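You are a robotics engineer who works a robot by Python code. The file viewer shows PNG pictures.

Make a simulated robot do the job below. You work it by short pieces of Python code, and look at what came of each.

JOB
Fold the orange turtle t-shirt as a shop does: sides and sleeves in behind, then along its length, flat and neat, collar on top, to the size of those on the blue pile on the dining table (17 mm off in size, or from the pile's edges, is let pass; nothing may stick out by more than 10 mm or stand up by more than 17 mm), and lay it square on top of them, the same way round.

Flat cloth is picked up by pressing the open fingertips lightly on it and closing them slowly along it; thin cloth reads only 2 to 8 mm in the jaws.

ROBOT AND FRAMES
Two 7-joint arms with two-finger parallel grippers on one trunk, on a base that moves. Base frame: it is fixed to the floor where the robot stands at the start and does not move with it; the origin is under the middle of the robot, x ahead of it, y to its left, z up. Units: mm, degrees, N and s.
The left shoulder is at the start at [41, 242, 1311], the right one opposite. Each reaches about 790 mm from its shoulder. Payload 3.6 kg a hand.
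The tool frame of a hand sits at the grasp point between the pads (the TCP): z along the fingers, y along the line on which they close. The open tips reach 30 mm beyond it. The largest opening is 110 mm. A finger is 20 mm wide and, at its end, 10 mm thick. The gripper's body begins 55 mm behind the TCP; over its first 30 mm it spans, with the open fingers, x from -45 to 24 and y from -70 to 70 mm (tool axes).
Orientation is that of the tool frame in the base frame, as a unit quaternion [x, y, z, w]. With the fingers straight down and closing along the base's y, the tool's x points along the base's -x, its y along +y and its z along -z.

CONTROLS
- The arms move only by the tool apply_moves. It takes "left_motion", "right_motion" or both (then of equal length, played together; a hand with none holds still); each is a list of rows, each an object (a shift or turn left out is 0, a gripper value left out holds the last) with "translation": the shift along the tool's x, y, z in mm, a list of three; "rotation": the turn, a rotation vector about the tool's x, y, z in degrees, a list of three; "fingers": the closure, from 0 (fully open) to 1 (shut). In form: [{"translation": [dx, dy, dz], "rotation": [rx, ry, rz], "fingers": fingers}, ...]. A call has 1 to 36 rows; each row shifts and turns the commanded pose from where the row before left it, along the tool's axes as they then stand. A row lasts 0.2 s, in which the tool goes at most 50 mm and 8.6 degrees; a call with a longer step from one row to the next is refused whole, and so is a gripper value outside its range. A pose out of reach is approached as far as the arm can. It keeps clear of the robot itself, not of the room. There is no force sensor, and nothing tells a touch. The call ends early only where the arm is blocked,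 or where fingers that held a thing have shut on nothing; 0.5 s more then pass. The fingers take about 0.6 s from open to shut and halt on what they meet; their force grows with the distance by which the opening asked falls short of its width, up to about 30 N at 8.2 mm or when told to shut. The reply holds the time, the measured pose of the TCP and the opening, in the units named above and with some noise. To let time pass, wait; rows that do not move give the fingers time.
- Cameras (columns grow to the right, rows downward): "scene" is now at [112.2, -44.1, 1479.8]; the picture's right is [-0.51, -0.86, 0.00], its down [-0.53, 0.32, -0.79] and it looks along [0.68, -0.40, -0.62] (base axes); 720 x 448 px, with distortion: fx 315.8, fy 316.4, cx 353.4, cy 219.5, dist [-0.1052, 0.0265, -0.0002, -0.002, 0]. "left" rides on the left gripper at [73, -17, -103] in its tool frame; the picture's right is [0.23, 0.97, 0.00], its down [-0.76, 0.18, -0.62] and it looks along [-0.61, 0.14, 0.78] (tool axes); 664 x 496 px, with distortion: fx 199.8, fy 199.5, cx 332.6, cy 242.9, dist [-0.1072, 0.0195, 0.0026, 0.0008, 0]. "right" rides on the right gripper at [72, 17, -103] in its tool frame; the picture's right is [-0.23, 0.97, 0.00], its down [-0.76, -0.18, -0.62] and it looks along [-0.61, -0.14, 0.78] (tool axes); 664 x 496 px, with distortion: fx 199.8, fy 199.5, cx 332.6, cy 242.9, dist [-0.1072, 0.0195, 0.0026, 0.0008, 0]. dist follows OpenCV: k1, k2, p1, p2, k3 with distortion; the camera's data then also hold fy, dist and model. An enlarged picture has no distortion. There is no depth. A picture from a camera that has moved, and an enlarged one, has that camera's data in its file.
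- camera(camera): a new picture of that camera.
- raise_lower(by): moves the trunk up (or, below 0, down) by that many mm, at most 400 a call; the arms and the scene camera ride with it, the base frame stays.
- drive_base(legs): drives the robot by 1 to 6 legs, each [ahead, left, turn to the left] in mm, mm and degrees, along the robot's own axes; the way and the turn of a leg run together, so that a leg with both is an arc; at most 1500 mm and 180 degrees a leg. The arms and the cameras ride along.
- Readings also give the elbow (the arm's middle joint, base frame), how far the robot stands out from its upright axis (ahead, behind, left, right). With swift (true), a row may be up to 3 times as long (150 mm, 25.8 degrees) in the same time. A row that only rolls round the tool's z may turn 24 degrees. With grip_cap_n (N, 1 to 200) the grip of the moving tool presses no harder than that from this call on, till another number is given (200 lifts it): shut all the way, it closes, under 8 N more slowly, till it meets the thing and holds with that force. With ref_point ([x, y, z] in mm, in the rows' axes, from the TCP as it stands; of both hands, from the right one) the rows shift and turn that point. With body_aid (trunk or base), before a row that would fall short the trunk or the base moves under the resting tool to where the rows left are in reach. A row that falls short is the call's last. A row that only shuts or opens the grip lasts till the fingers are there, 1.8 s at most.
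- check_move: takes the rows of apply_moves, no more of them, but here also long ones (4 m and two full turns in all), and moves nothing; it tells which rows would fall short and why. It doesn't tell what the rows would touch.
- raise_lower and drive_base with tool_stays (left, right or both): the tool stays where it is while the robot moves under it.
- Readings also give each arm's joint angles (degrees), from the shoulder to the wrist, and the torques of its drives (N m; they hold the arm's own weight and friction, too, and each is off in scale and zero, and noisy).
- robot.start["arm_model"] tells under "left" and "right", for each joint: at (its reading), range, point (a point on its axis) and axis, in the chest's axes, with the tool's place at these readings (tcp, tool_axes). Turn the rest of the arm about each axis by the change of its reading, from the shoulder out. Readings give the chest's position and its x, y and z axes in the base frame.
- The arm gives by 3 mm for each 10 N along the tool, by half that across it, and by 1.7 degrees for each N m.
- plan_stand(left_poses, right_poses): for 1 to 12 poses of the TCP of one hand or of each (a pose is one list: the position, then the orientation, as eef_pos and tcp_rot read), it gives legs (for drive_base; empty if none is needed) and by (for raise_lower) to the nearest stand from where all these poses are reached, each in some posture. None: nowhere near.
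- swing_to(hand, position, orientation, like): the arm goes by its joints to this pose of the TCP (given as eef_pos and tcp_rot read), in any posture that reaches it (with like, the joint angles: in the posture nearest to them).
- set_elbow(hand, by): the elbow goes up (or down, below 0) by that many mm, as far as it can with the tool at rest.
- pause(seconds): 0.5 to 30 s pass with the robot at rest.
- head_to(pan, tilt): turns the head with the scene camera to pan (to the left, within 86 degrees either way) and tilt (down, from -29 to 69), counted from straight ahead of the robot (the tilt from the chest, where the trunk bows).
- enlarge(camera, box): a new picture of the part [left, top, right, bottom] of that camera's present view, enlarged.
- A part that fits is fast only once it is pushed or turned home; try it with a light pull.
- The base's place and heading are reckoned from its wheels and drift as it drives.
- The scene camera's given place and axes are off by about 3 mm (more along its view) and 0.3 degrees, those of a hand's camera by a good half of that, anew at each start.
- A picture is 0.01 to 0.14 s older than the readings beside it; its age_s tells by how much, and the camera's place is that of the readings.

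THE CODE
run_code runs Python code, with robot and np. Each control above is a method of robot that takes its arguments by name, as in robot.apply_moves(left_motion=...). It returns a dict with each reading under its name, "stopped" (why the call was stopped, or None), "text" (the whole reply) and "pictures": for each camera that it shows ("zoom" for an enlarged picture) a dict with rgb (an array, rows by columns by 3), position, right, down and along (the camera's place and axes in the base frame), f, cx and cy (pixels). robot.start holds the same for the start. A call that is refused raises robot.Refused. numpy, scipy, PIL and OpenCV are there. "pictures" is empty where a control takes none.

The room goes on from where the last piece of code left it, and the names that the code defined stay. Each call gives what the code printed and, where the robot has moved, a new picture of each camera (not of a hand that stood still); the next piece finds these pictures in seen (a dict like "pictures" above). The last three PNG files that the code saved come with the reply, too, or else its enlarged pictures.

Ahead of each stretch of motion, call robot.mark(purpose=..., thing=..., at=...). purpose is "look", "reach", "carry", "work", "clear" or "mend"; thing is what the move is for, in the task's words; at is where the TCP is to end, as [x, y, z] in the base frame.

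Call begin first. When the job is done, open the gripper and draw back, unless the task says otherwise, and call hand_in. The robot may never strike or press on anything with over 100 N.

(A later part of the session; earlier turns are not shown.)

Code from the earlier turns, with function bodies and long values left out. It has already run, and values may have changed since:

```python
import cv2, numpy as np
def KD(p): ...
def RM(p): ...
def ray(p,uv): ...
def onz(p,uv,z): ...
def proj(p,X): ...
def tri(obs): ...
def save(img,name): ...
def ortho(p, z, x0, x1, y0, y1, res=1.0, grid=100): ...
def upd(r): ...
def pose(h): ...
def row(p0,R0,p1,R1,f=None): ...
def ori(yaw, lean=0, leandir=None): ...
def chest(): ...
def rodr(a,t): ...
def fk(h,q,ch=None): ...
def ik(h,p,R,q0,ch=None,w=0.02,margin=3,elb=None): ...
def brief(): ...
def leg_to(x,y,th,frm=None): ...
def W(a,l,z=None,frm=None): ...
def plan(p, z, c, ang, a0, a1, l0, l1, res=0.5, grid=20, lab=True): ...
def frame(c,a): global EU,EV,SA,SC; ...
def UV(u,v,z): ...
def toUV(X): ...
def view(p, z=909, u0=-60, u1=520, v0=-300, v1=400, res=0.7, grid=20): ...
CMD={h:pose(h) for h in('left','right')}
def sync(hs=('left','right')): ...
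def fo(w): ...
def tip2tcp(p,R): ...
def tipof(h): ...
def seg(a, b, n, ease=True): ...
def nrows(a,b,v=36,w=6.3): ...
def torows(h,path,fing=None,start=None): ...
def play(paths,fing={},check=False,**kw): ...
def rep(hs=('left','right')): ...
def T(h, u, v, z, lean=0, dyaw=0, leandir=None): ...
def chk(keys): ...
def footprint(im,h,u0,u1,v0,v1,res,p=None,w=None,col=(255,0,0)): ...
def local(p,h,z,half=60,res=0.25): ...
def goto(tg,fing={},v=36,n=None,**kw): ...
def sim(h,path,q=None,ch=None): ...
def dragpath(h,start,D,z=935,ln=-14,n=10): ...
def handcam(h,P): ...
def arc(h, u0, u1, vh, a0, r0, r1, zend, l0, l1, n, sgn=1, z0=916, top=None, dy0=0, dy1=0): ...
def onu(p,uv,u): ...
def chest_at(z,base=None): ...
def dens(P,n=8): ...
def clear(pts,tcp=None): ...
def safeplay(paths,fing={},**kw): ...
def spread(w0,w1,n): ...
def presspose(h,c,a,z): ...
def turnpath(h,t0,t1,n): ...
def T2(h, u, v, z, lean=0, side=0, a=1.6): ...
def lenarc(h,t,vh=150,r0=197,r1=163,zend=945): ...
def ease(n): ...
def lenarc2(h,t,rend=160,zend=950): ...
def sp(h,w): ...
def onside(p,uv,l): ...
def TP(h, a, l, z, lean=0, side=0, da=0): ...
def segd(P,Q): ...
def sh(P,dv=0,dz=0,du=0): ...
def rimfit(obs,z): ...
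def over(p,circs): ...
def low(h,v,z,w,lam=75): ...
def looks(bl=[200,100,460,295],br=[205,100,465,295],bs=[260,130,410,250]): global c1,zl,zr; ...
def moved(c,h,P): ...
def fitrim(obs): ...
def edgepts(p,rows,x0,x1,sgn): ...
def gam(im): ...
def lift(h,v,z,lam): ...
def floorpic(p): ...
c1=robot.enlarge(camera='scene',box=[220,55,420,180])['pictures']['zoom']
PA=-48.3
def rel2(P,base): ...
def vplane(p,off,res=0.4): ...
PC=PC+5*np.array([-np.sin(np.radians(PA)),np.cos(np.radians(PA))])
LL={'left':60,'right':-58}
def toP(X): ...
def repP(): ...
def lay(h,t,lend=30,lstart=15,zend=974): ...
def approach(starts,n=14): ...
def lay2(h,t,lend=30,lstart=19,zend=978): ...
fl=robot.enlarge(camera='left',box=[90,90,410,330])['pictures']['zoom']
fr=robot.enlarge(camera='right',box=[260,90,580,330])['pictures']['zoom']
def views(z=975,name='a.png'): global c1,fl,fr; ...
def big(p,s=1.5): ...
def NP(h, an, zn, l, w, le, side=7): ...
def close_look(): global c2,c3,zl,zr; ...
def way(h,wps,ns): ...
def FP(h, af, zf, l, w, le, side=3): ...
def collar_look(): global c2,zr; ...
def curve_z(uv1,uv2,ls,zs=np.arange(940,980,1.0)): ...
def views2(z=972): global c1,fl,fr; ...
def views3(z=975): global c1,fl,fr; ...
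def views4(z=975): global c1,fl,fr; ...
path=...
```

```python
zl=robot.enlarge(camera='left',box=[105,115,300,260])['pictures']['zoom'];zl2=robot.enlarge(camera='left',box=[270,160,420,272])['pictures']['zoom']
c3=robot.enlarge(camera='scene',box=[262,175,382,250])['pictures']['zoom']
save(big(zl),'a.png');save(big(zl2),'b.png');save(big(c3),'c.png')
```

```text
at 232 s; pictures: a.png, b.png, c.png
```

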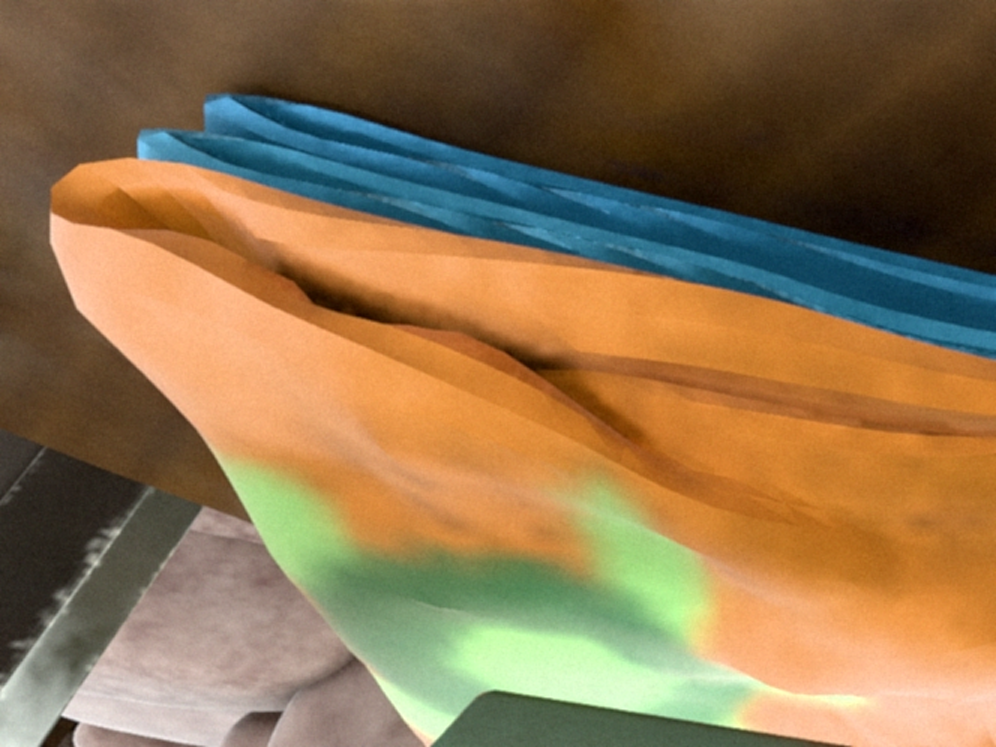

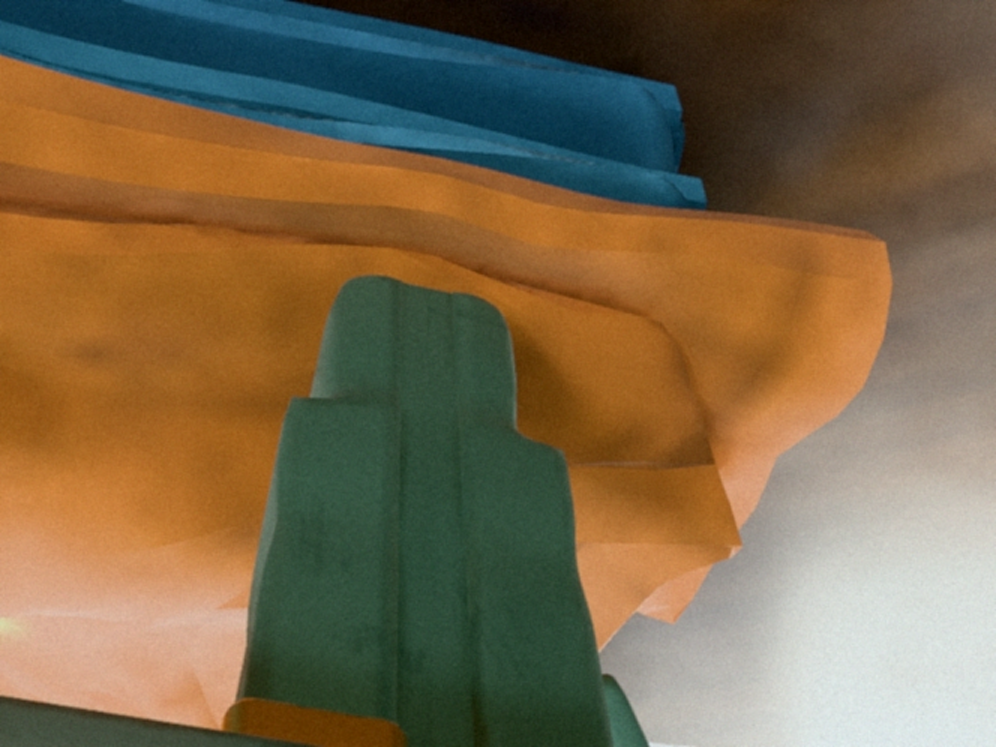

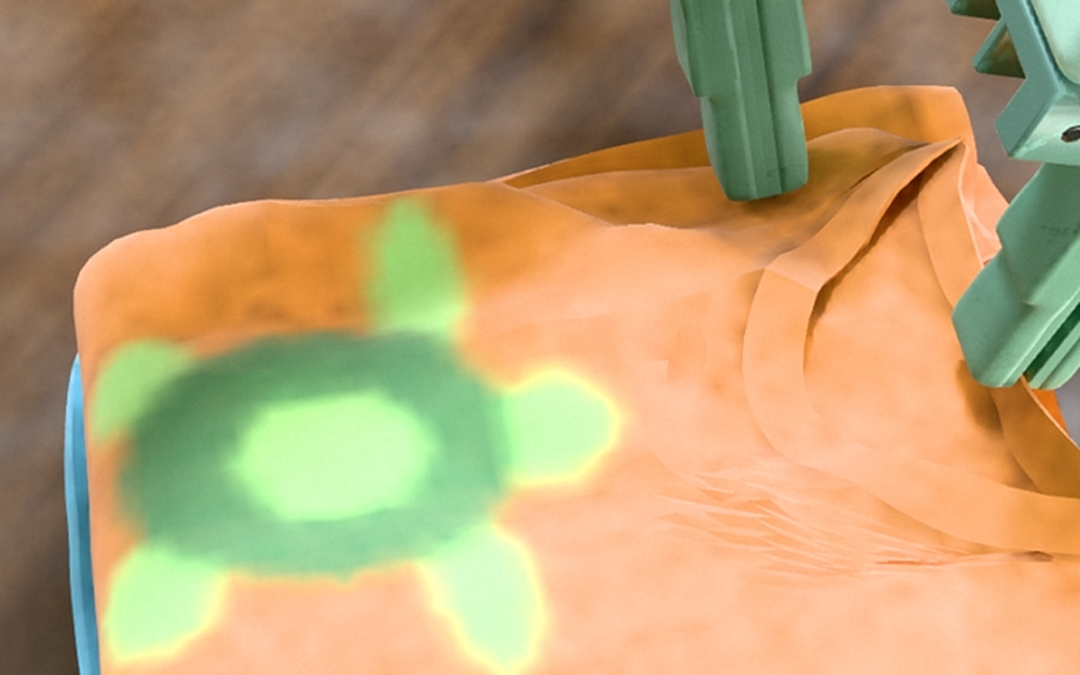

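```python
pr=way('right',[TP('right',117,0.5,970,26,1),TP('right',122,0.5,968.5,24,1),TP('right',123,0,984,21,1),TP('right',105,-12,1012,14,2),TP('right',20,-52,1028,3,3),TP('right',-45,-62,1024,0,3)],[1,1,1,1,2,2])
pl=[CMD['left']]*3+way('left',[TP('left',69,74,974,0,22),TP('left',62,80,1000,0,21),TP('left',20,96,1022,0,18),TP('left',0,100,1025,0,16)],[1,1,2,1])
robot.mark(purpose='clear',thing='orange turtle t-shirt',at=[float(x) for x in pr[-1][0]])
safeplay({'left':pl,'right':pr},{'left':1.0,'right':[fo(16),fo(26),fo(26),fo(30),fo(36),fo(36),fo(36),fo(36)]})
repP()
def views5(z=975):
    global c1,fl,fr
    c1=robot.enlarge(camera='scene',box=[250,160,410,300])['pictures']['zoom']
    fl=robot.enlarge(camera='left',box=[170,90,490,330])['pictures']['zoom'];fr=robot.enlarge(camera='right',box=[130,60,470,315])['pictures']['zoom']
    save(np.hstack([plan(p,z,PC,PA,-130,150,-120,120,res=0.5) for p in (c1,fl,fr)]),'a.png');save(np.hstack([fl['rgb'],fr['rgb']]),'b.png');save(c1['rgb'],'c.png')
views5()
```

```text
Traceback (most recent call last):
  File "code132", line 4, in <module>
    safeplay({'left':pl,'right':pr},{'left':1.0,'right':[fo(16),fo(26),fo(26),fo(30),fo(36),fo(36),fo(36),fo(36)]})
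    ~~~~~~~~^^^^^^^^^^^^^^^^^^^^^^^^^^^^^^^^^^^^^^^^^^^^^^^^^^^^^^^^^^^^^^^^^^^^^^^^^^^^^^^^^^^^^^^^^^^^^^^^^^^^^^^
  File "code44", line 6, in safeplay
    return play(paths,fing,**kw)
  File "code21", line 27, in play
    r=upd(robot.apply_moves(**args,**kw))
          ~~~~~~~~~~~~~~~~~^^^^^^^^^^^^^
Refused: row 5 steps farther than a row can; nothing moved
at 232 s; pictures: scene
```

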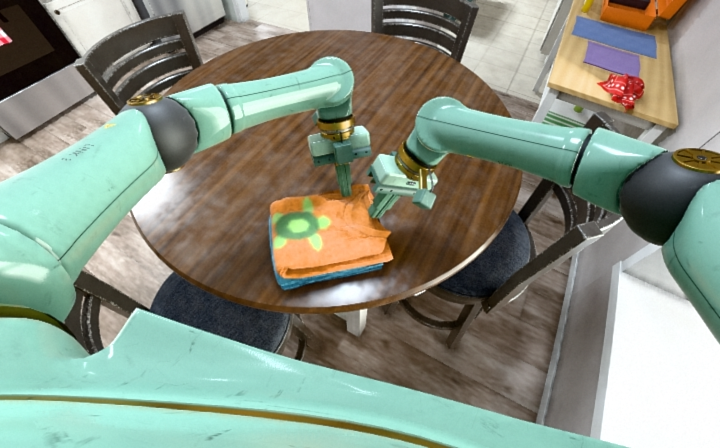

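```python
pr=way('right',[TP('right',117,0.5,970,26,1),TP('right',122,0.5,968.5,24,1),TP('right',123,0,984,21,1),TP('right',105,-12,1012,14,2),TP('right',20,-52,1028,3,3),TP('right',-45,-62,1024,0,3)],[1,1,1,1,3,2])
pl=[CMD['left']]*3+way('left',[TP('left',69,74,974,0,22),TP('left',62,80,1000,0,21),TP('left',20,96,1022,0,18),TP('left',0,100,1025,0,16)],[1,1,2,2])
robot.mark(purpose='clear',thing='orange turtle t-shirt',at=[float(x) for x in pr[-1][0]])
safeplay({'left':pl,'right':pr},{'left':1.0,'right':[fo(16),fo(26),fo(26),fo(30)]+[fo(36)]*5})
repP()
def views5(z=975):
    global c1,fl,fr
    c1=robot.enlarge(camera='scene',box=[250,160,410,300])['pictures']['zoom']
    fl=robot.enlarge(camera='left',box=[170,90,490,330])['pictures']['zoom'];fr=robot.enlarge(camera='right',box=[130,60,470,315])['pictures']['zoom']
    save(np.hstack([plan(p,z,PC,PA,-130,150,-120,120,res=0.5) for p in (c1,fl,fr)]),'a.png');save(np.hstack([fl['rgb'],fr['rgb']]),'b.png');save(c1['rgb'],'c.png')
views5()
```

```text
left tip a,l,z [   0.4  100.  1024.9] err [ 0.3 -0.2 -0.1] w 0.0 q [  79.   38.  -85.   77.  130. -109.  -76.] tq [17.0, -0.01, 5.53, 0.4]
right tip a,l,z [ -45.4  -62.2 1023.7] err [-0.5  0.1 -0.3] w 36.0 q [  98.  -22. -112.   79.  119.  -79.   91.] tq [10.51, 1.1, 5.84, -0.71]
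at 234 s; pictures: scene, right, left, a.png, b.png, c.png
```

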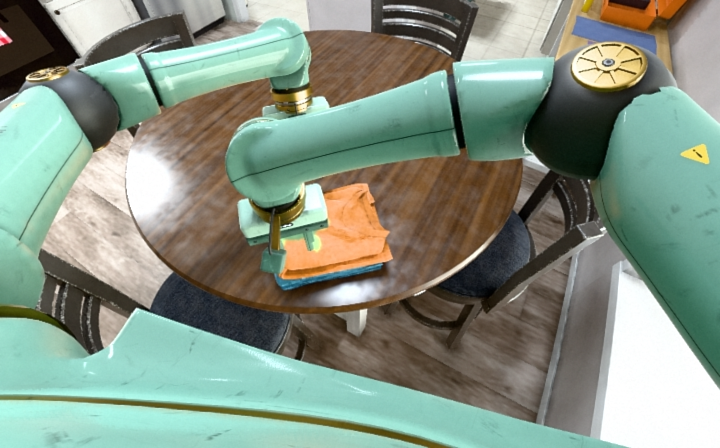

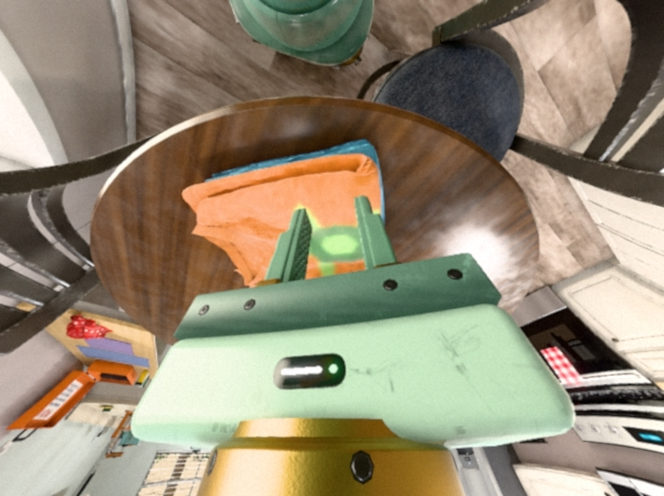

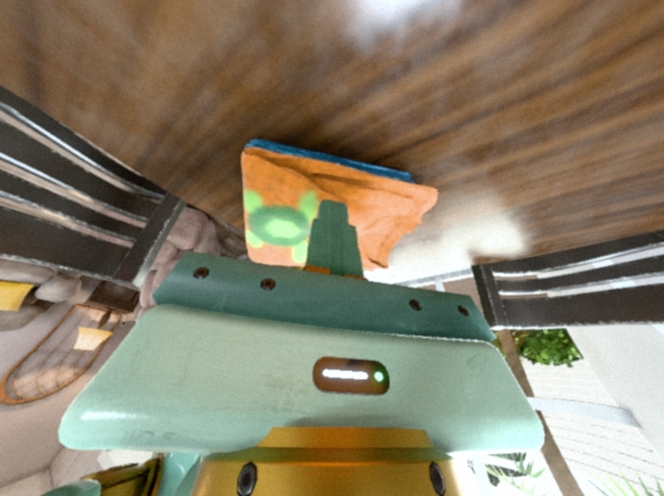

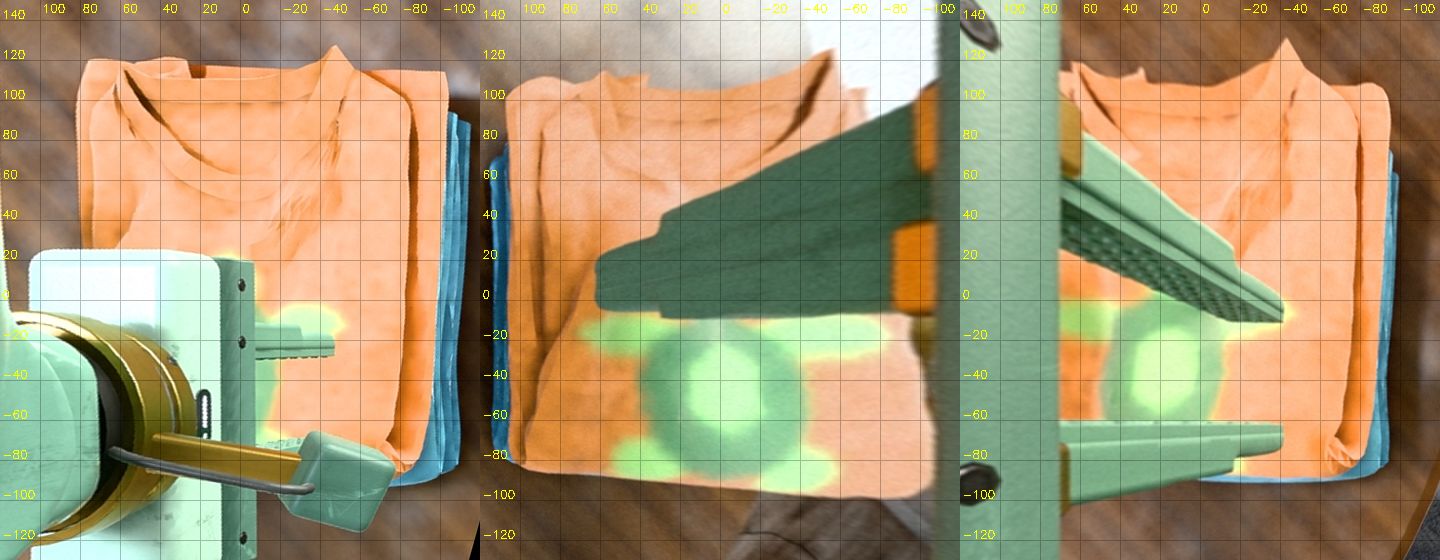

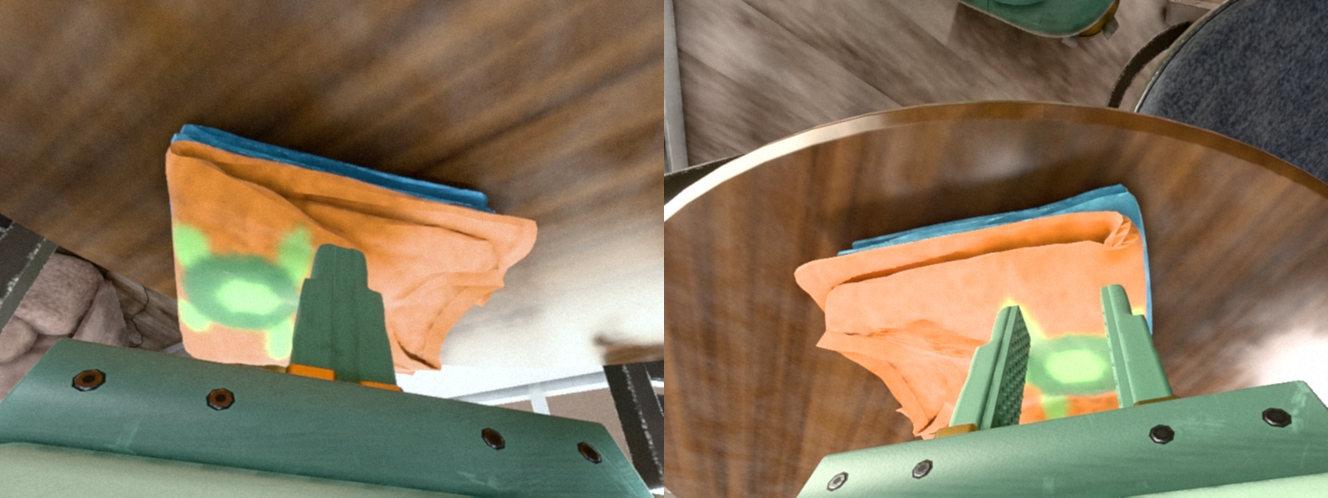

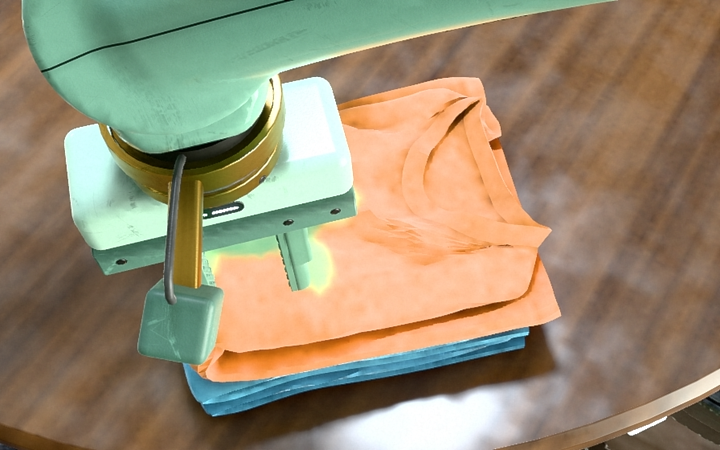

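```python
def avgpic(cam,box,n=4):
    ps=[robot.enlarge(camera=cam,box=box)['pictures']['zoom'] for _ in range(n)]
    p=dict(ps[0]);p['rgb']=np.mean([q['rgb'].astype(np.float32) for q in ps],0).astype(np.uint8)
    p['position']=np.mean([q['position'] for q in ps],0)
    return p
zl=avgpic('left',[235,130,445,285]);zr=avgpic('right',[175,130,395,295])
save(big(zl),'a.png');save(big(zr),'b.png')
print(toP(zl['position']),toP(zr['position']))
```

```text
[[ -15.5  206.3 1133.9]] [[ -61.9 -141.4 1152.1]]
at 234 s; pictures: a.png, b.png
```

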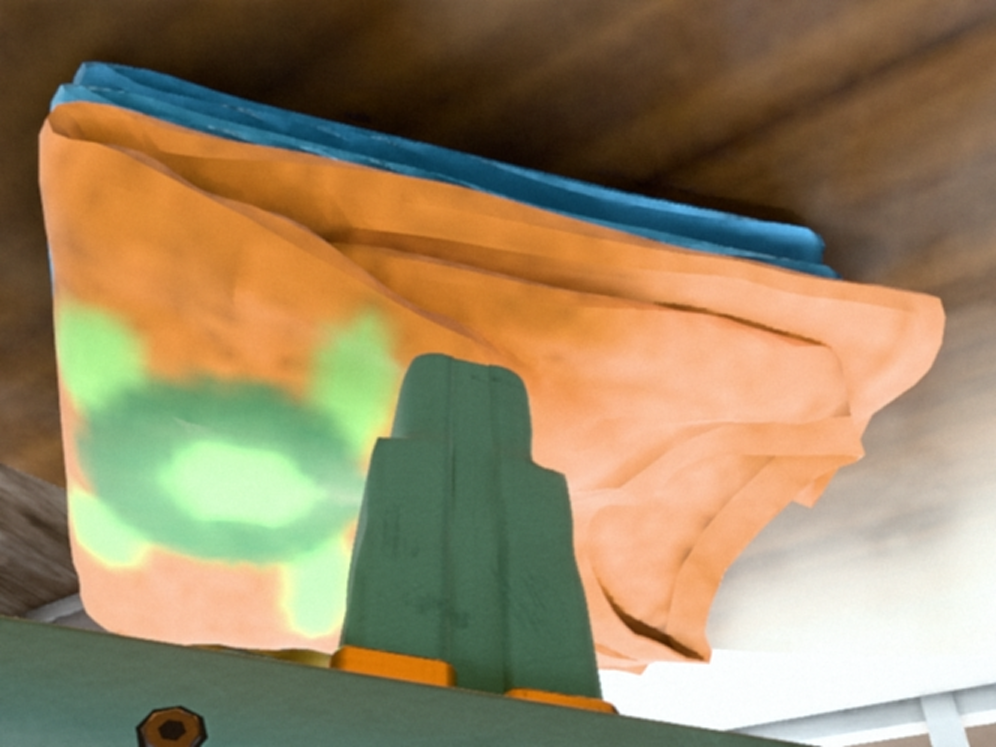

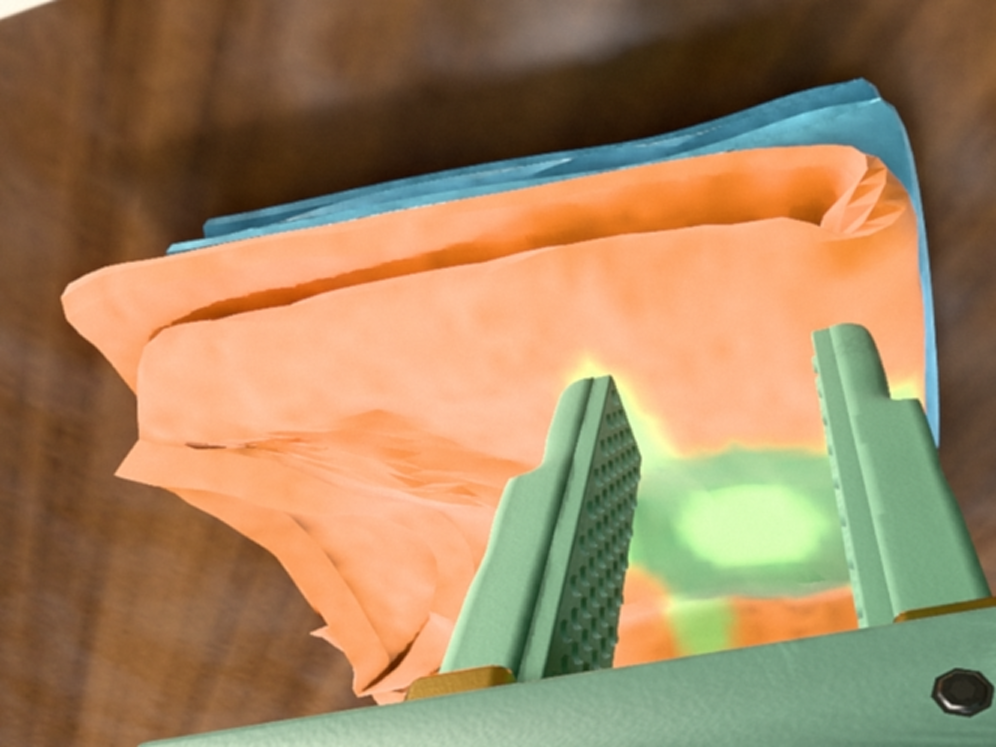

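```python
P={'R collar':((710,660),(115,475)),'L collar':((863,454),(357,695)),'flap corner L':((810,506),(311,634)),'centre':((242,484),(751,524)),'R flip':((310,637),(588,354)),'R rear':((112,567),(908,381)),'R hem?':((642,672),(63,297))}
for k,(u,v) in P.items():
    X,e=tri([(zl,np.array(u)/1.5),(zr,np.array(v)/1.5)]);print(k,toP(X)[0].round(1),e)
P={'L hem':((941,300),(480,78)),'L collar':((863,454),(479,99)),'R collar':((710,660),(551,230)),'L sh':((832,348),(440,89))}
for k,(u,v) in P.items():
    X,e=tri([(zl,np.array(u)/1.5),(c1,v)]);print(k,'(scene)',toP(X)[0].round(1),e)
# silhouettes: side edges seen from the opposite camera give an upper bound; intersect with near camera
def ray_la(p,uv):
    o=toP(p['position'])[0];q=toP(onz(p,[uv],960))[0];return o,(q-o)
def edge_x(pn,uvn,pf,uvf,As):
    # near-camera edge curve and far-camera silhouette curve -> crossing in each a-slice
    res=[]
    for a in As:
        best=None
        for z in np.arange(945,1010,0.5):
            A=toP(onz(pn,uvn,z));B=toP(onz(pf,uvf,z));A=A[np.argsort(A[:,0])];B=B[np.argsort(B[:,0])]
            la,lb=np.interp(a,A[:,0],A[:,1]),np.interp(a,B[:,0],B[:,1])
            if best is None or abs(la-lb)<best[0]: best=(abs(la-lb),round(la,1),z)
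        res.append((a,best[1],best[2]))
    return res
print('right top edge',edge_x(zr,np.array([(820,227),(700,226),(560,245),(440,270)])/1.5,zl,np.array([(95,622),(125,637),(200,645),(330,654)])/1.5,[-70,-50,-30,-10]))
```

```text
R collar [122.6 -46.5 980.8] [1.3, 1.3]
L collar [114.6  60.  977.1] [1.4, 1.4]
flap corner L [117.1  31.8 972.1] [1.4, 1.4]
centre [-39.2   9.4 983.6] [3.0, 3.0]
R flip [-14.9 -56.6 991.2] [2.2, 2.2]
R rear [-80.2 -32.8 990.9] [1.6, 1.6]
R hem? [114.2 -88.1 965.3] [0.2, 0.2]
L hem (scene) [124.2  91.9 951.4] [3.7, 3.7]
L collar (scene) [115.2  58.6 974.6] [0.3, 0.3]
R collar (scene) [125.1 -50.1 977.9] [1.4, 1.4]
L sh (scene) [ 95.1  81.1 964.8] [0.6, 0.6]
right top edge [(-70, np.float64(-73.4), np.float64(992.0)), (-50, np.float64(-76.5), np.float64(989.0)), (-30, np.float64(-78.4), np.float64(986.5)), (-10, np.float64(-79.1), np.float64(984.0))]
at 234 s; pictures: none, as the robot has not moved
```

```python
pl=way('left',[TP('left',-25,70,1014,0,9),TP('left',-33,63,998,0,7),TP('left',-33,61,980,0,7),TP('left',-33,60,962,0,7)],[1,1,2,3])
pr=way('right',[TP('right',-46,-58,1014,0,6),TP('right',-47,-56,998,0,7),TP('right',-47,-60,980,0,7),TP('right',-47,-62,962,0,7)],[1,1,2,3])
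robot.mark(purpose='work',thing='orange turtle t-shirt',at=[float(x) for x in pr[-1][0]])
# the left jaws get their time to open while the hand comes in
pl=way('left',[TP('left',-18,80,1020,0,12),TP('left',-30,66,1010,0,8),TP('left',-33,63,998,0,7),TP('left',-33,61,980,0,7),TP('left',-33,60,962,0,7)],[1,1,1,2,3])
pr=way('right',[TP('right',-46,-59,1018,0,5),TP('right',-47,-57,1010,0,7),TP('right',-47,-56,998,0,7),TP('right',-47,-60,980,0,7),TP('right',-47,-62,962,0,7)],[1,1,1,2,3])
safeplay({'left':pl,'right':pr},{'left':fo(46),'right':fo(36)})
repP();views5(965)
```

```text
left tip a,l,z [-33.2  60.3 961.8] err [ 0.1  0.3 -0.2] w 46.1 q [ 70.  46. -87.  96. 109. -96. -70.] tq [13.54, 0.62, 5.23, 1.54]
right tip a,l,z [-47.9 -62.1 962.6] err [-0.7  0.6  0.6] w 35.8 q [  83.  -20. -110.   78.  100.  -82.   96.] tq [9.98, -1.22, 5.82, 0.42]
at 237 s; pictures: scene, right, left, a.png, b.png, c.png
```

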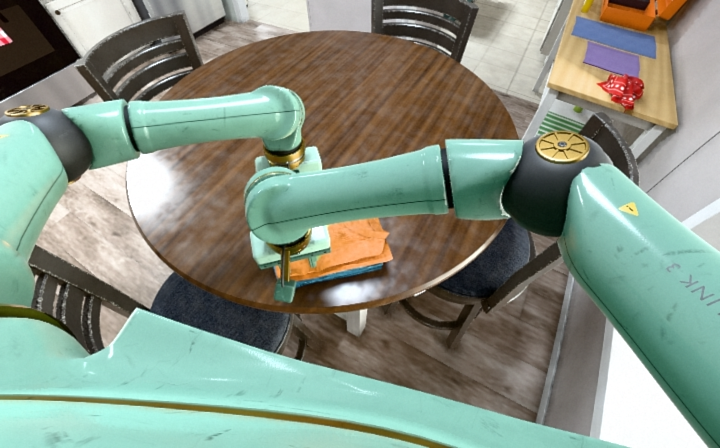

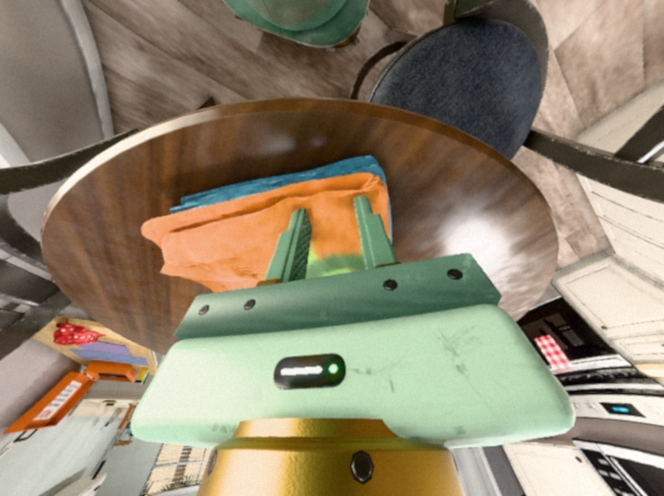

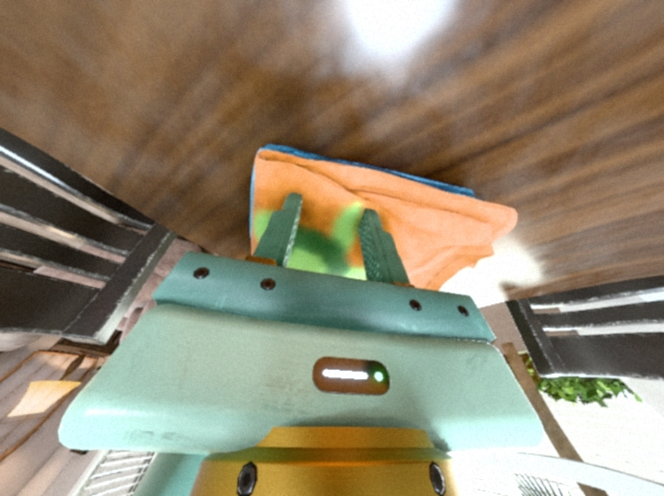

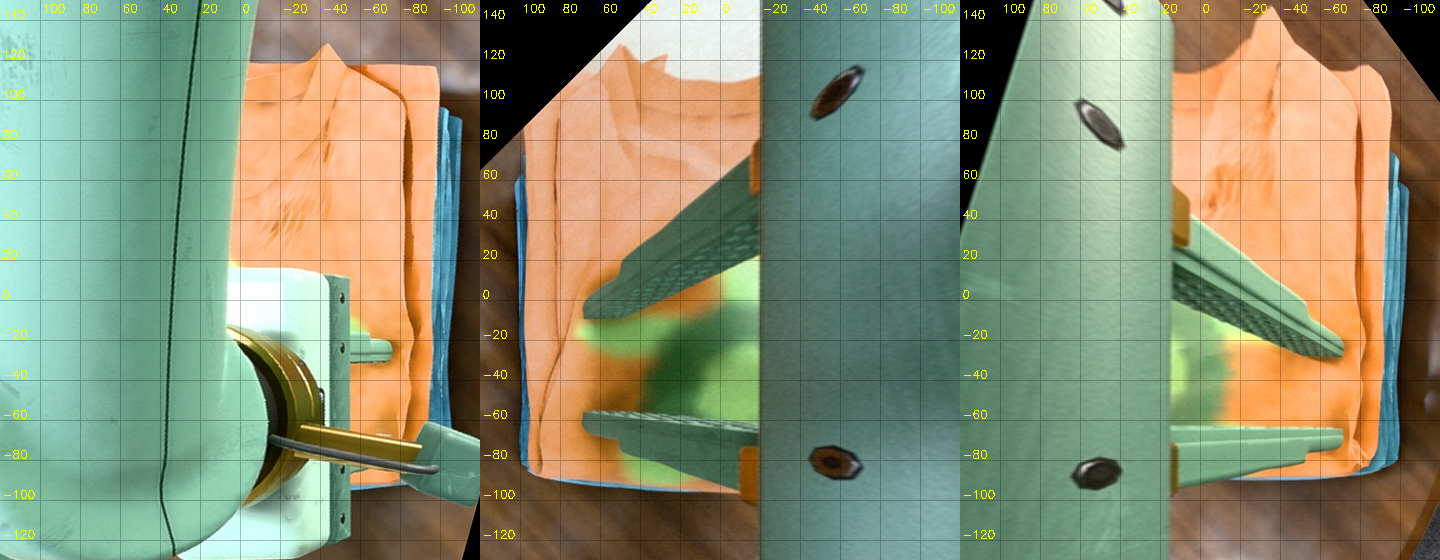

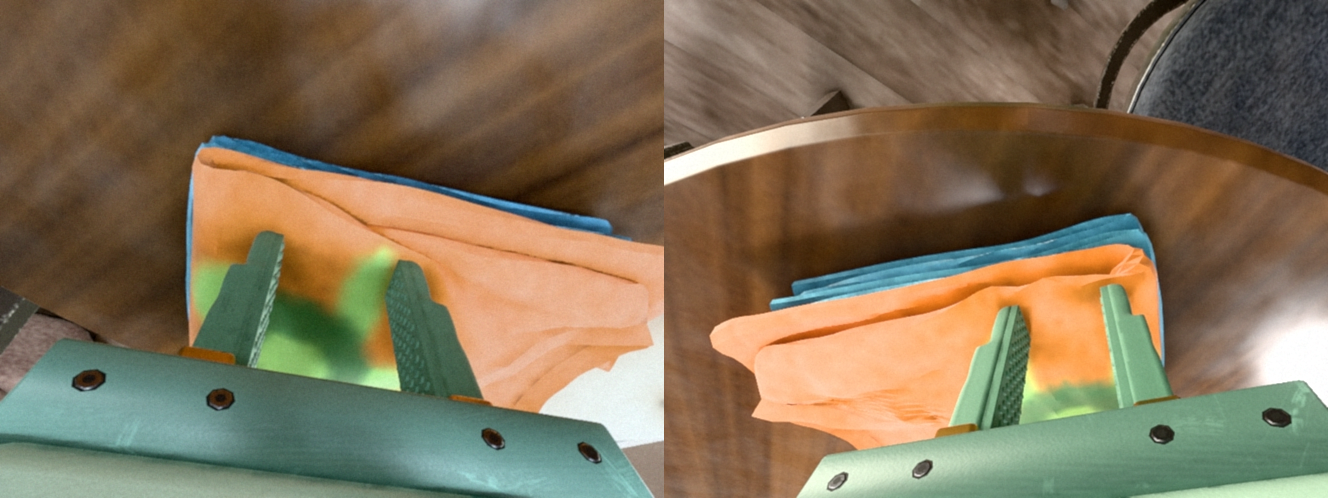

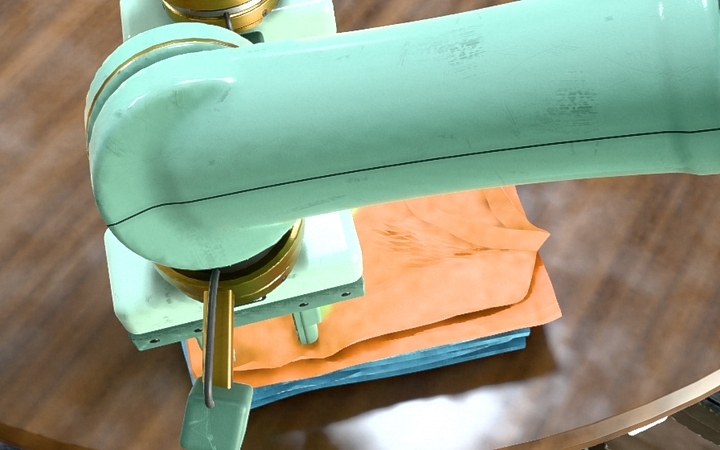

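```python
pl=way('left',[TP('left',-33,60,955,0,7),TP('left',-33,60,955,0,7),TP('left',-33,60,975,0,7),TP('left',-33,62,1000,0,7),TP('left',-25,80,1030,0,9)],[2,1,2,1,2])
pr=way('right',[TP('right',-47,-63,955,0,7),TP('right',-47,-63,955,0,7),TP('right',-47,-63,975,0,7),TP('right',-47,-64,1000,0,7),TP('right',-30,-80,1030,0,9)],[2,1,2,1,2])
robot.mark(purpose='work',thing='orange turtle t-shirt',at=[float(x) for x in pr[-1][0]])
safeplay({'left':pl,'right':pr},{'left':[fo(46)]*6+[fo(80),0],'right':[fo(36)]*6+[fo(75),0]})
repP()
zl=avgpic('left',[235,110,475,290]);zr=avgpic('right',[175,115,415,295])
save(big(zl),'a.png');save(big(zr),'b.png')
c1=robot.enlarge(camera='scene',box=[250,160,410,300])['pictures']['zoom']
save(np.hstack([plan(p,978,PC,PA,-130,150,-120,120,res=0.5) for p in (c1,zl,zr)]),'c.png')
```

```text
left tip a,l,z [ -25.4   79.8 1030.1] err [-0.5  0.1  0.1] w 110.0 q [  79.   45.  -86.   94.  122. -105.  -68.] tq [15.58, -0.29, 5.81, 1.41]
right tip a,l,z [ -30.5  -80.2 1029.7] err [-0.6  0.2 -0.3] w 110.0 q [  90.  -13. -104.   92.  104.  -90.  105.] tq [10.18, -0.93, 6.62, 0.01]
at 239 s; pictures: scene, right, left, a.png, b.png, c.png
```

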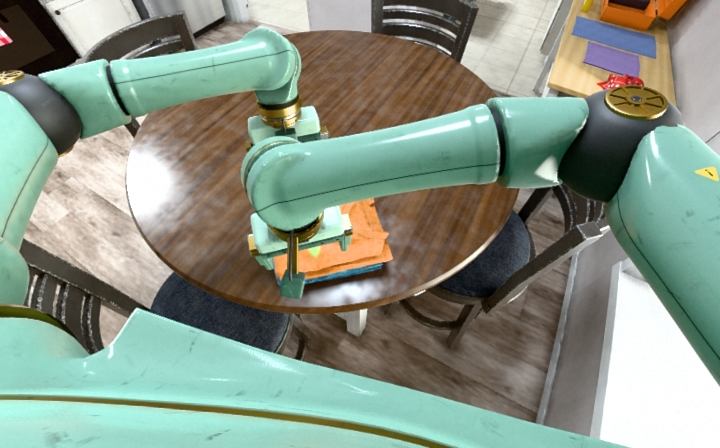

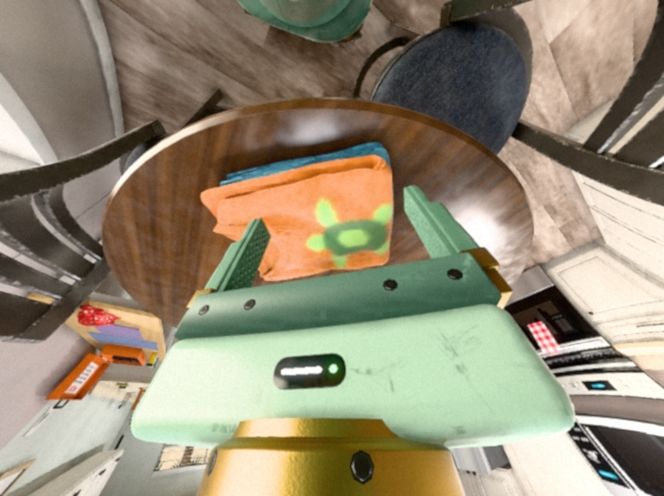

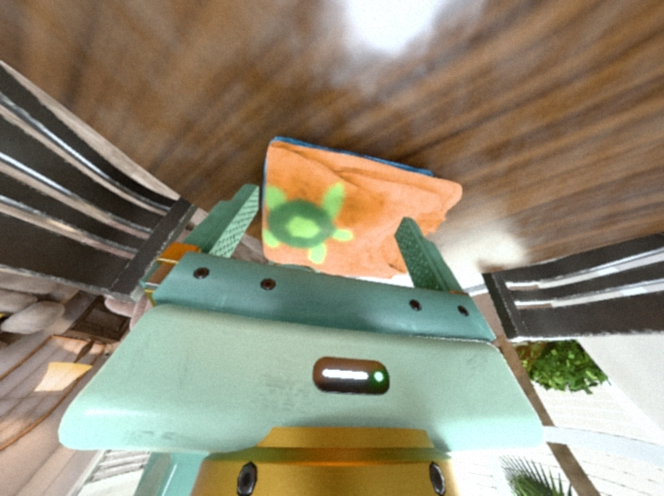

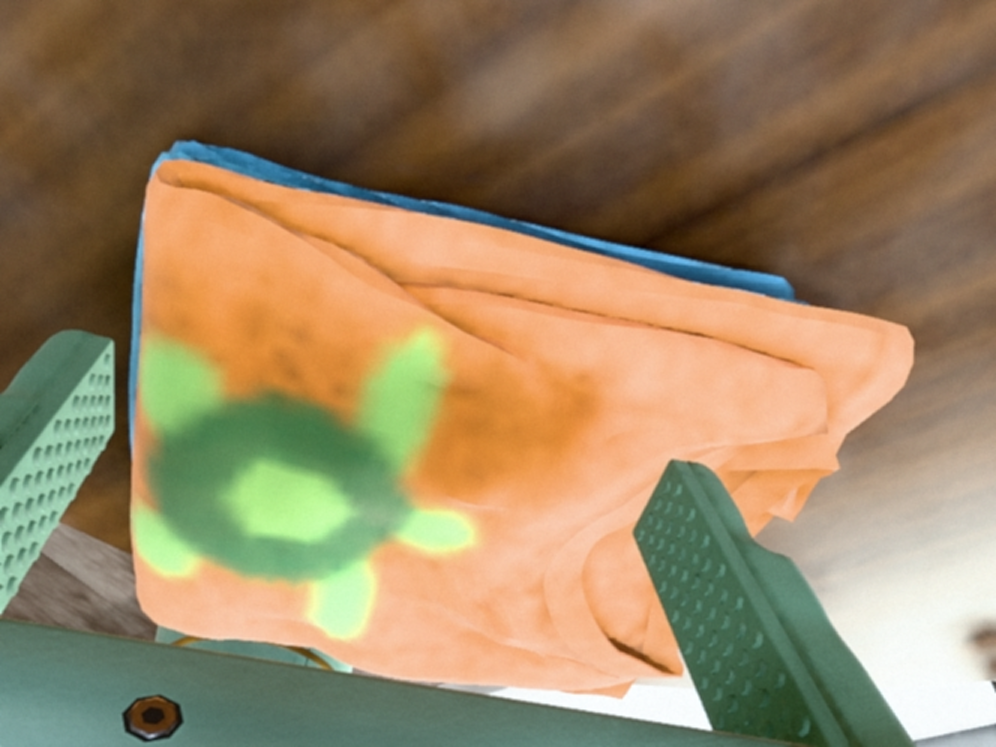

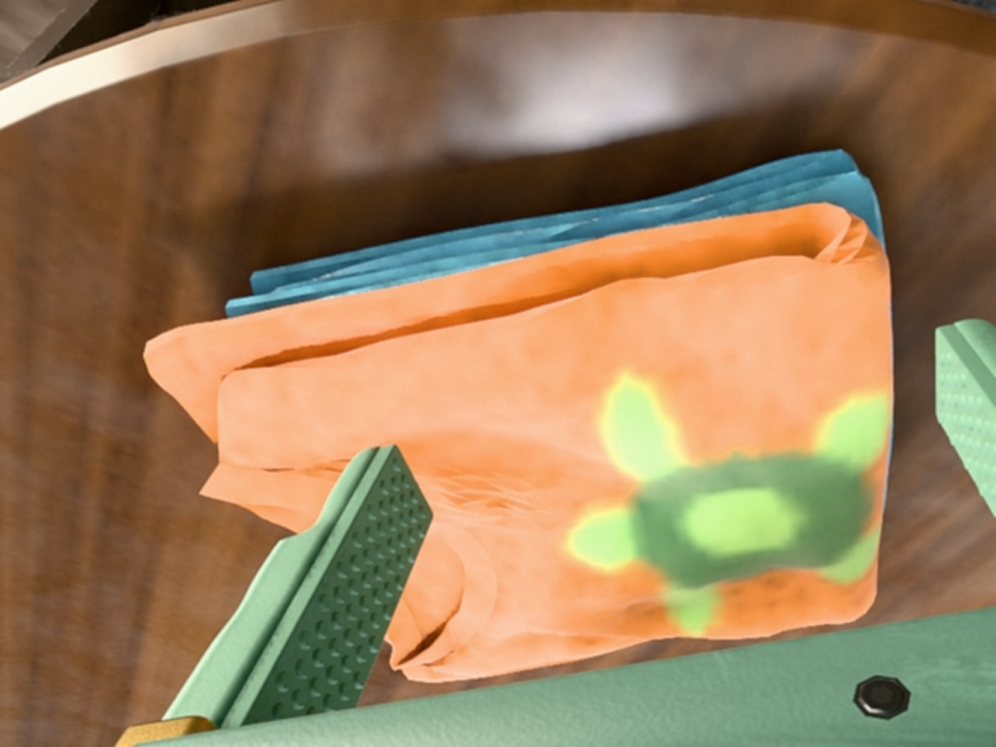

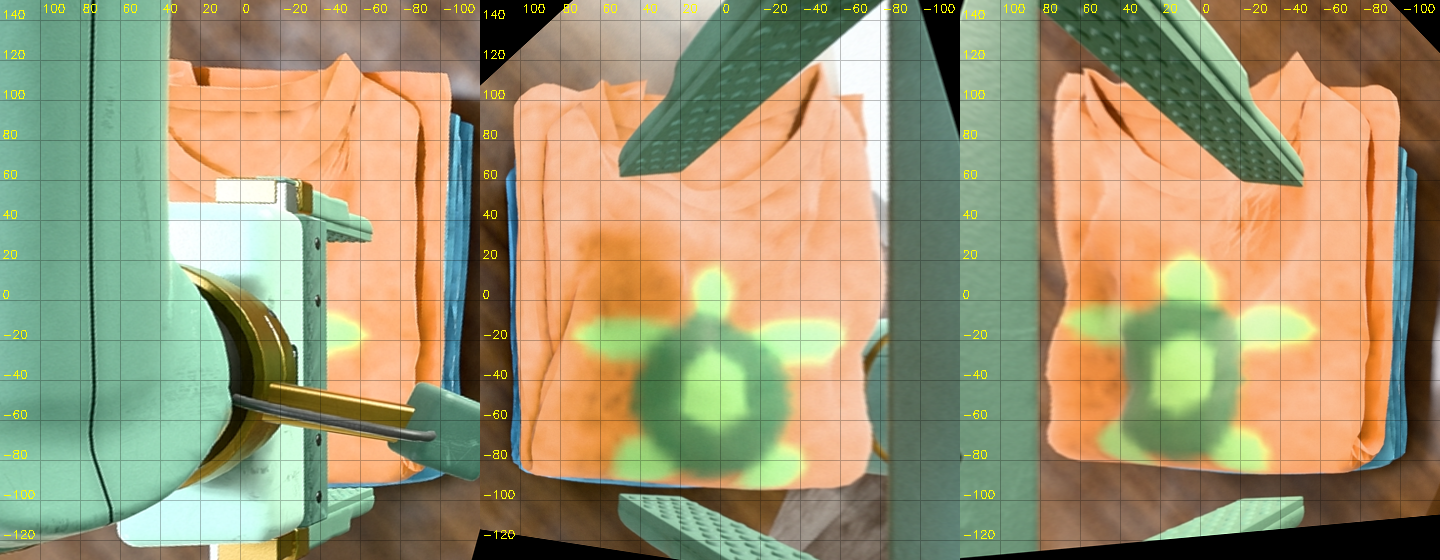

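```python
P={'R collar':((683,674),(200,494)),'L collar':((839,469),(393,668)),'centre':((290,498),(742,522)),'R flip':((343,638),(626,374)),'L flip':((427,329),(697,635)),'head':((474,530),(568,540)),'R rear':((170,577),(875,394)),'L rear':((158,337),(848,583)),'R hem':((624,697),(145,352)),'shell R':((285,580),(775,453)),'shell L':((272,394),(770,570))}
for k,(u,v) in P.items():
    X,e=tri([(zl,np.array(u)/1.5),(zr,np.array(v)/1.5)]);print(k,toP(X)[0].round(1),e)
print('right top edge',edge_x(zr,np.array([(815,260),(750,260),(680,277),(620,281),(520,309),(400,337),(300,361),(235,371)])/1.5,zl,np.array([(150,622),(215,640),(280,642),(340,662),(420,679),(510,686),(580,688)])/1.5,[-70,-50,-30,-10,20,50,80]))
print('left top edge',edge_x(zl,np.array([(185,188),(260,215),(330,245),(405,286),(520,298),(650,325),(760,355),(815,370)])/1.5,zr,np.array([(860,620),(780,628),(700,638),(620,646),(520,668),(440,681),(410,679)])/1.5,[-70,-50,-30,-10,20,50,80]))
for z in (955,962,968):
    print(z,'bottom left edge',toP(onz(zl,np.array([(175,160),(300,188),(450,217),(600,252),(750,292),(905,327)])/1.5,z))[:,:2].round(0).tolist())
    print(z,'bottom right edge',toP(onz(zr,np.array([(825,203),(700,222),(560,248),(400,285),(240,317),(148,343)])/1.5,z))[:,:2].round(0).tolist())
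for z in (965,975):
    print(z,'fold L cam',toP(onz(zl,np.array([(150,182),(143,280),(138,400),(132,500),(138,600)])/1.5,z))[:,:2].round(0).tolist(),'R cam',toP(onz(zr,np.array([(886,255),(890,350),(888,450),(878,560),(875,600)])/1.5,z))[:,:2].round(0).tolist())
```

```text
R collar [120.9 -49.3 978.6] [2.0, 2.0]
L collar [114.2  57.4 976.8] [1.8, 1.8]
centre [-40.9   7.4 979.6] [3.7, 3.7]
R flip [-16.  -58.9 980. ] [0.3, 0.3]
L flip [-13.3  71.6 975.6] [3.9, 3.9]
head [ 19.3   3.9 975.4] [3.0, 3.0]
R rear [-80.7 -37.1 982.6] [0.3, 0.3]
L rear [-77.6  54.5 977.7] [7.3, 7.3]
R hem [115.7 -89.4 964.2] [0.2, 0.2]
shell R [-46.5 -25.1 985.3] [4.9, 4.9]
shell L [-48.7  41.2 974.6] [5.7, 5.7]
right top edge [(-70, np.float64(-77.1), np.float64(976.5)), (-50, np.float64(-79.4), np.float64(973.5)), (-30, np.float64(-79.9), np.float64(973.0)), (-10, np.float64(-82.3), np.float64(975.0)), (20, np.float64(-82.4), np.float64(976.5)), (50, np.float64(-81.4), np.float64(974.5)), (80, np.float64(-80.2), np.float64(971.0))]
left top edge [(-70, np.float64(88.8), np.float64(969.0)), (-50, np.float64(85.9), np.float64(969.5)), (-30, np.float64(81.5), np.float64(971.5)), (-10, np.float64(81.6), np.float64(970.5)), (20, np.float64(82.8), np.float64(968.0)), (50, np.float64(83.3), np.float64(968.5)), (80, np.float64(83.1), np.float64(970.0))]
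955 bottom left edge [[-86.0, 90.0], [-55.0, 91.0], [-17.0, 93.0], [24.0, 93.0], [68.0, 93.0], [116.0, 94.0]]
955 bottom right edge [[-75.0, -80.0], [-43.0, -83.0], [-5.0, -86.0], [42.0, -86.0], [90.0, -88.0], [121.0, -88.0]]
962 bottom left edge [[-85.0, 93.0], [-55.0, 94.0], [-18.0, 96.0], [22.0, 96.0], [64.0, 96.0], [110.0, 97.0]]
962 bottom right edge [[-74.0, -84.0], [-43.0, -86.0], [-6.0, -89.0], [39.0, -89.0], [85.0, -91.0], [115.0, -91.0]]
968 bottom left edge [[-83.0, 95.0], [-54.0, 96.0], [-18.0, 98.0], [20.0, 99.0], [61.0, 98.0], [105.0, 99.0]]
968 bottom right edge [[-73.0, -86.0], [-43.0, -89.0], [-7.0, -91.0], [36.0, -92.0], [81.0, -94.0], [110.0, -93.0]]
965 fold L cam [[-90.0, 88.0], [-92.0, 62.0], [-94.0, 22.0], [-98.0, -21.0], [-97.0, -76.0]] R cam [[-88.0, -67.0], [-89.0, -38.0], [-88.0, 2.0], [-84.0, 58.0], [-82.0, 83.0]]
975 fold L cam [[-87.0, 92.0], [-89.0, 68.0], [-92.0, 30.0], [-94.0, -11.0], [-94.0, -63.0]] R cam [[-86.0, -73.0], [-87.0, -45.0], [-86.0, -8.0], [-82.0, 45.0], [-80.0, 69.0]]
at 239 s; pictures: none, as the robot has not moved
```

```python
LF={'left':84,'right':-80}
paths={}
for h in LL:
    l=LF[h]
    paths[h]=way(h,[TP(h,15,l,1030,-1,8),TP(h,100,l,1018,-4,7),TP(h,132,l,996,-5,7),TP(h,138,l,970,-5,7),TP(h,137,l,948,-5,7)],[1,2,1,1,2])
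    print(h,[(q.round(0),round(e,2)) for q,e,_ in sim(h,paths[h])][-1])
robot.mark(purpose='reach',thing='orange turtle t-shirt',at=[float(x) for x in paths['right'][-1][0]])
safeplay(paths,{h:1.0 for h in LL})
repP()
def views6(z=962):
    global c1,fl,fr,zl,zr
    c1=robot.enlarge(camera='scene',box=[250,160,410,300])['pictures']['zoom']
    fl=robot.enlarge(camera='left',box=[20,70,380,340])['pictures']['zoom'];fr=robot.enlarge(camera='right',box=[285,70,645,340])['pictures']['zoom']
    zl=robot.enlarge(camera='left',box=[215,135,365,248])['pictures']['zoom'];zr=robot.enlarge(camera='right',box=[300,135,450,248])['pictures']['zoom']
    save(np.hstack([plan(p,z,PC,PA,-130,150,-120,120,res=0.5) for p in (c1,fl,fr)]),'a.png');save(np.vstack([np.hstack([fl['rgb'],fr['rgb']]),np.hstack([zl['rgb'],zr['rgb']])]),'b.png');save(c1['rgb'],'c.png')
views6()
```

```text
left (array([ 72.,  15., -84.,  57., 108., -92., -81.]), np.float64(0.0))
right (array([  82.,    8., -109.,   96.,   93.,  -85.,   88.]), np.float64(0.0))
left tip a,l,z [136.5  84.2 947.5] err [-0.2  0.4 -0.5] w 0.0 q [ 71.  15. -83.  58. 107. -93. -80.] tq [17.84, -0.84, 4.8, 2.01]
right tip a,l,z [136.3 -79.5 948.3] err [-0.   0.9  0.3] w 0.0 q [  83.    8. -110.   96.   93.  -84.   88.] tq [12.69, -0.02, 6.24, 1.03]
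at 241 s; pictures: scene, right, left, a.png, b.png, c.png
```

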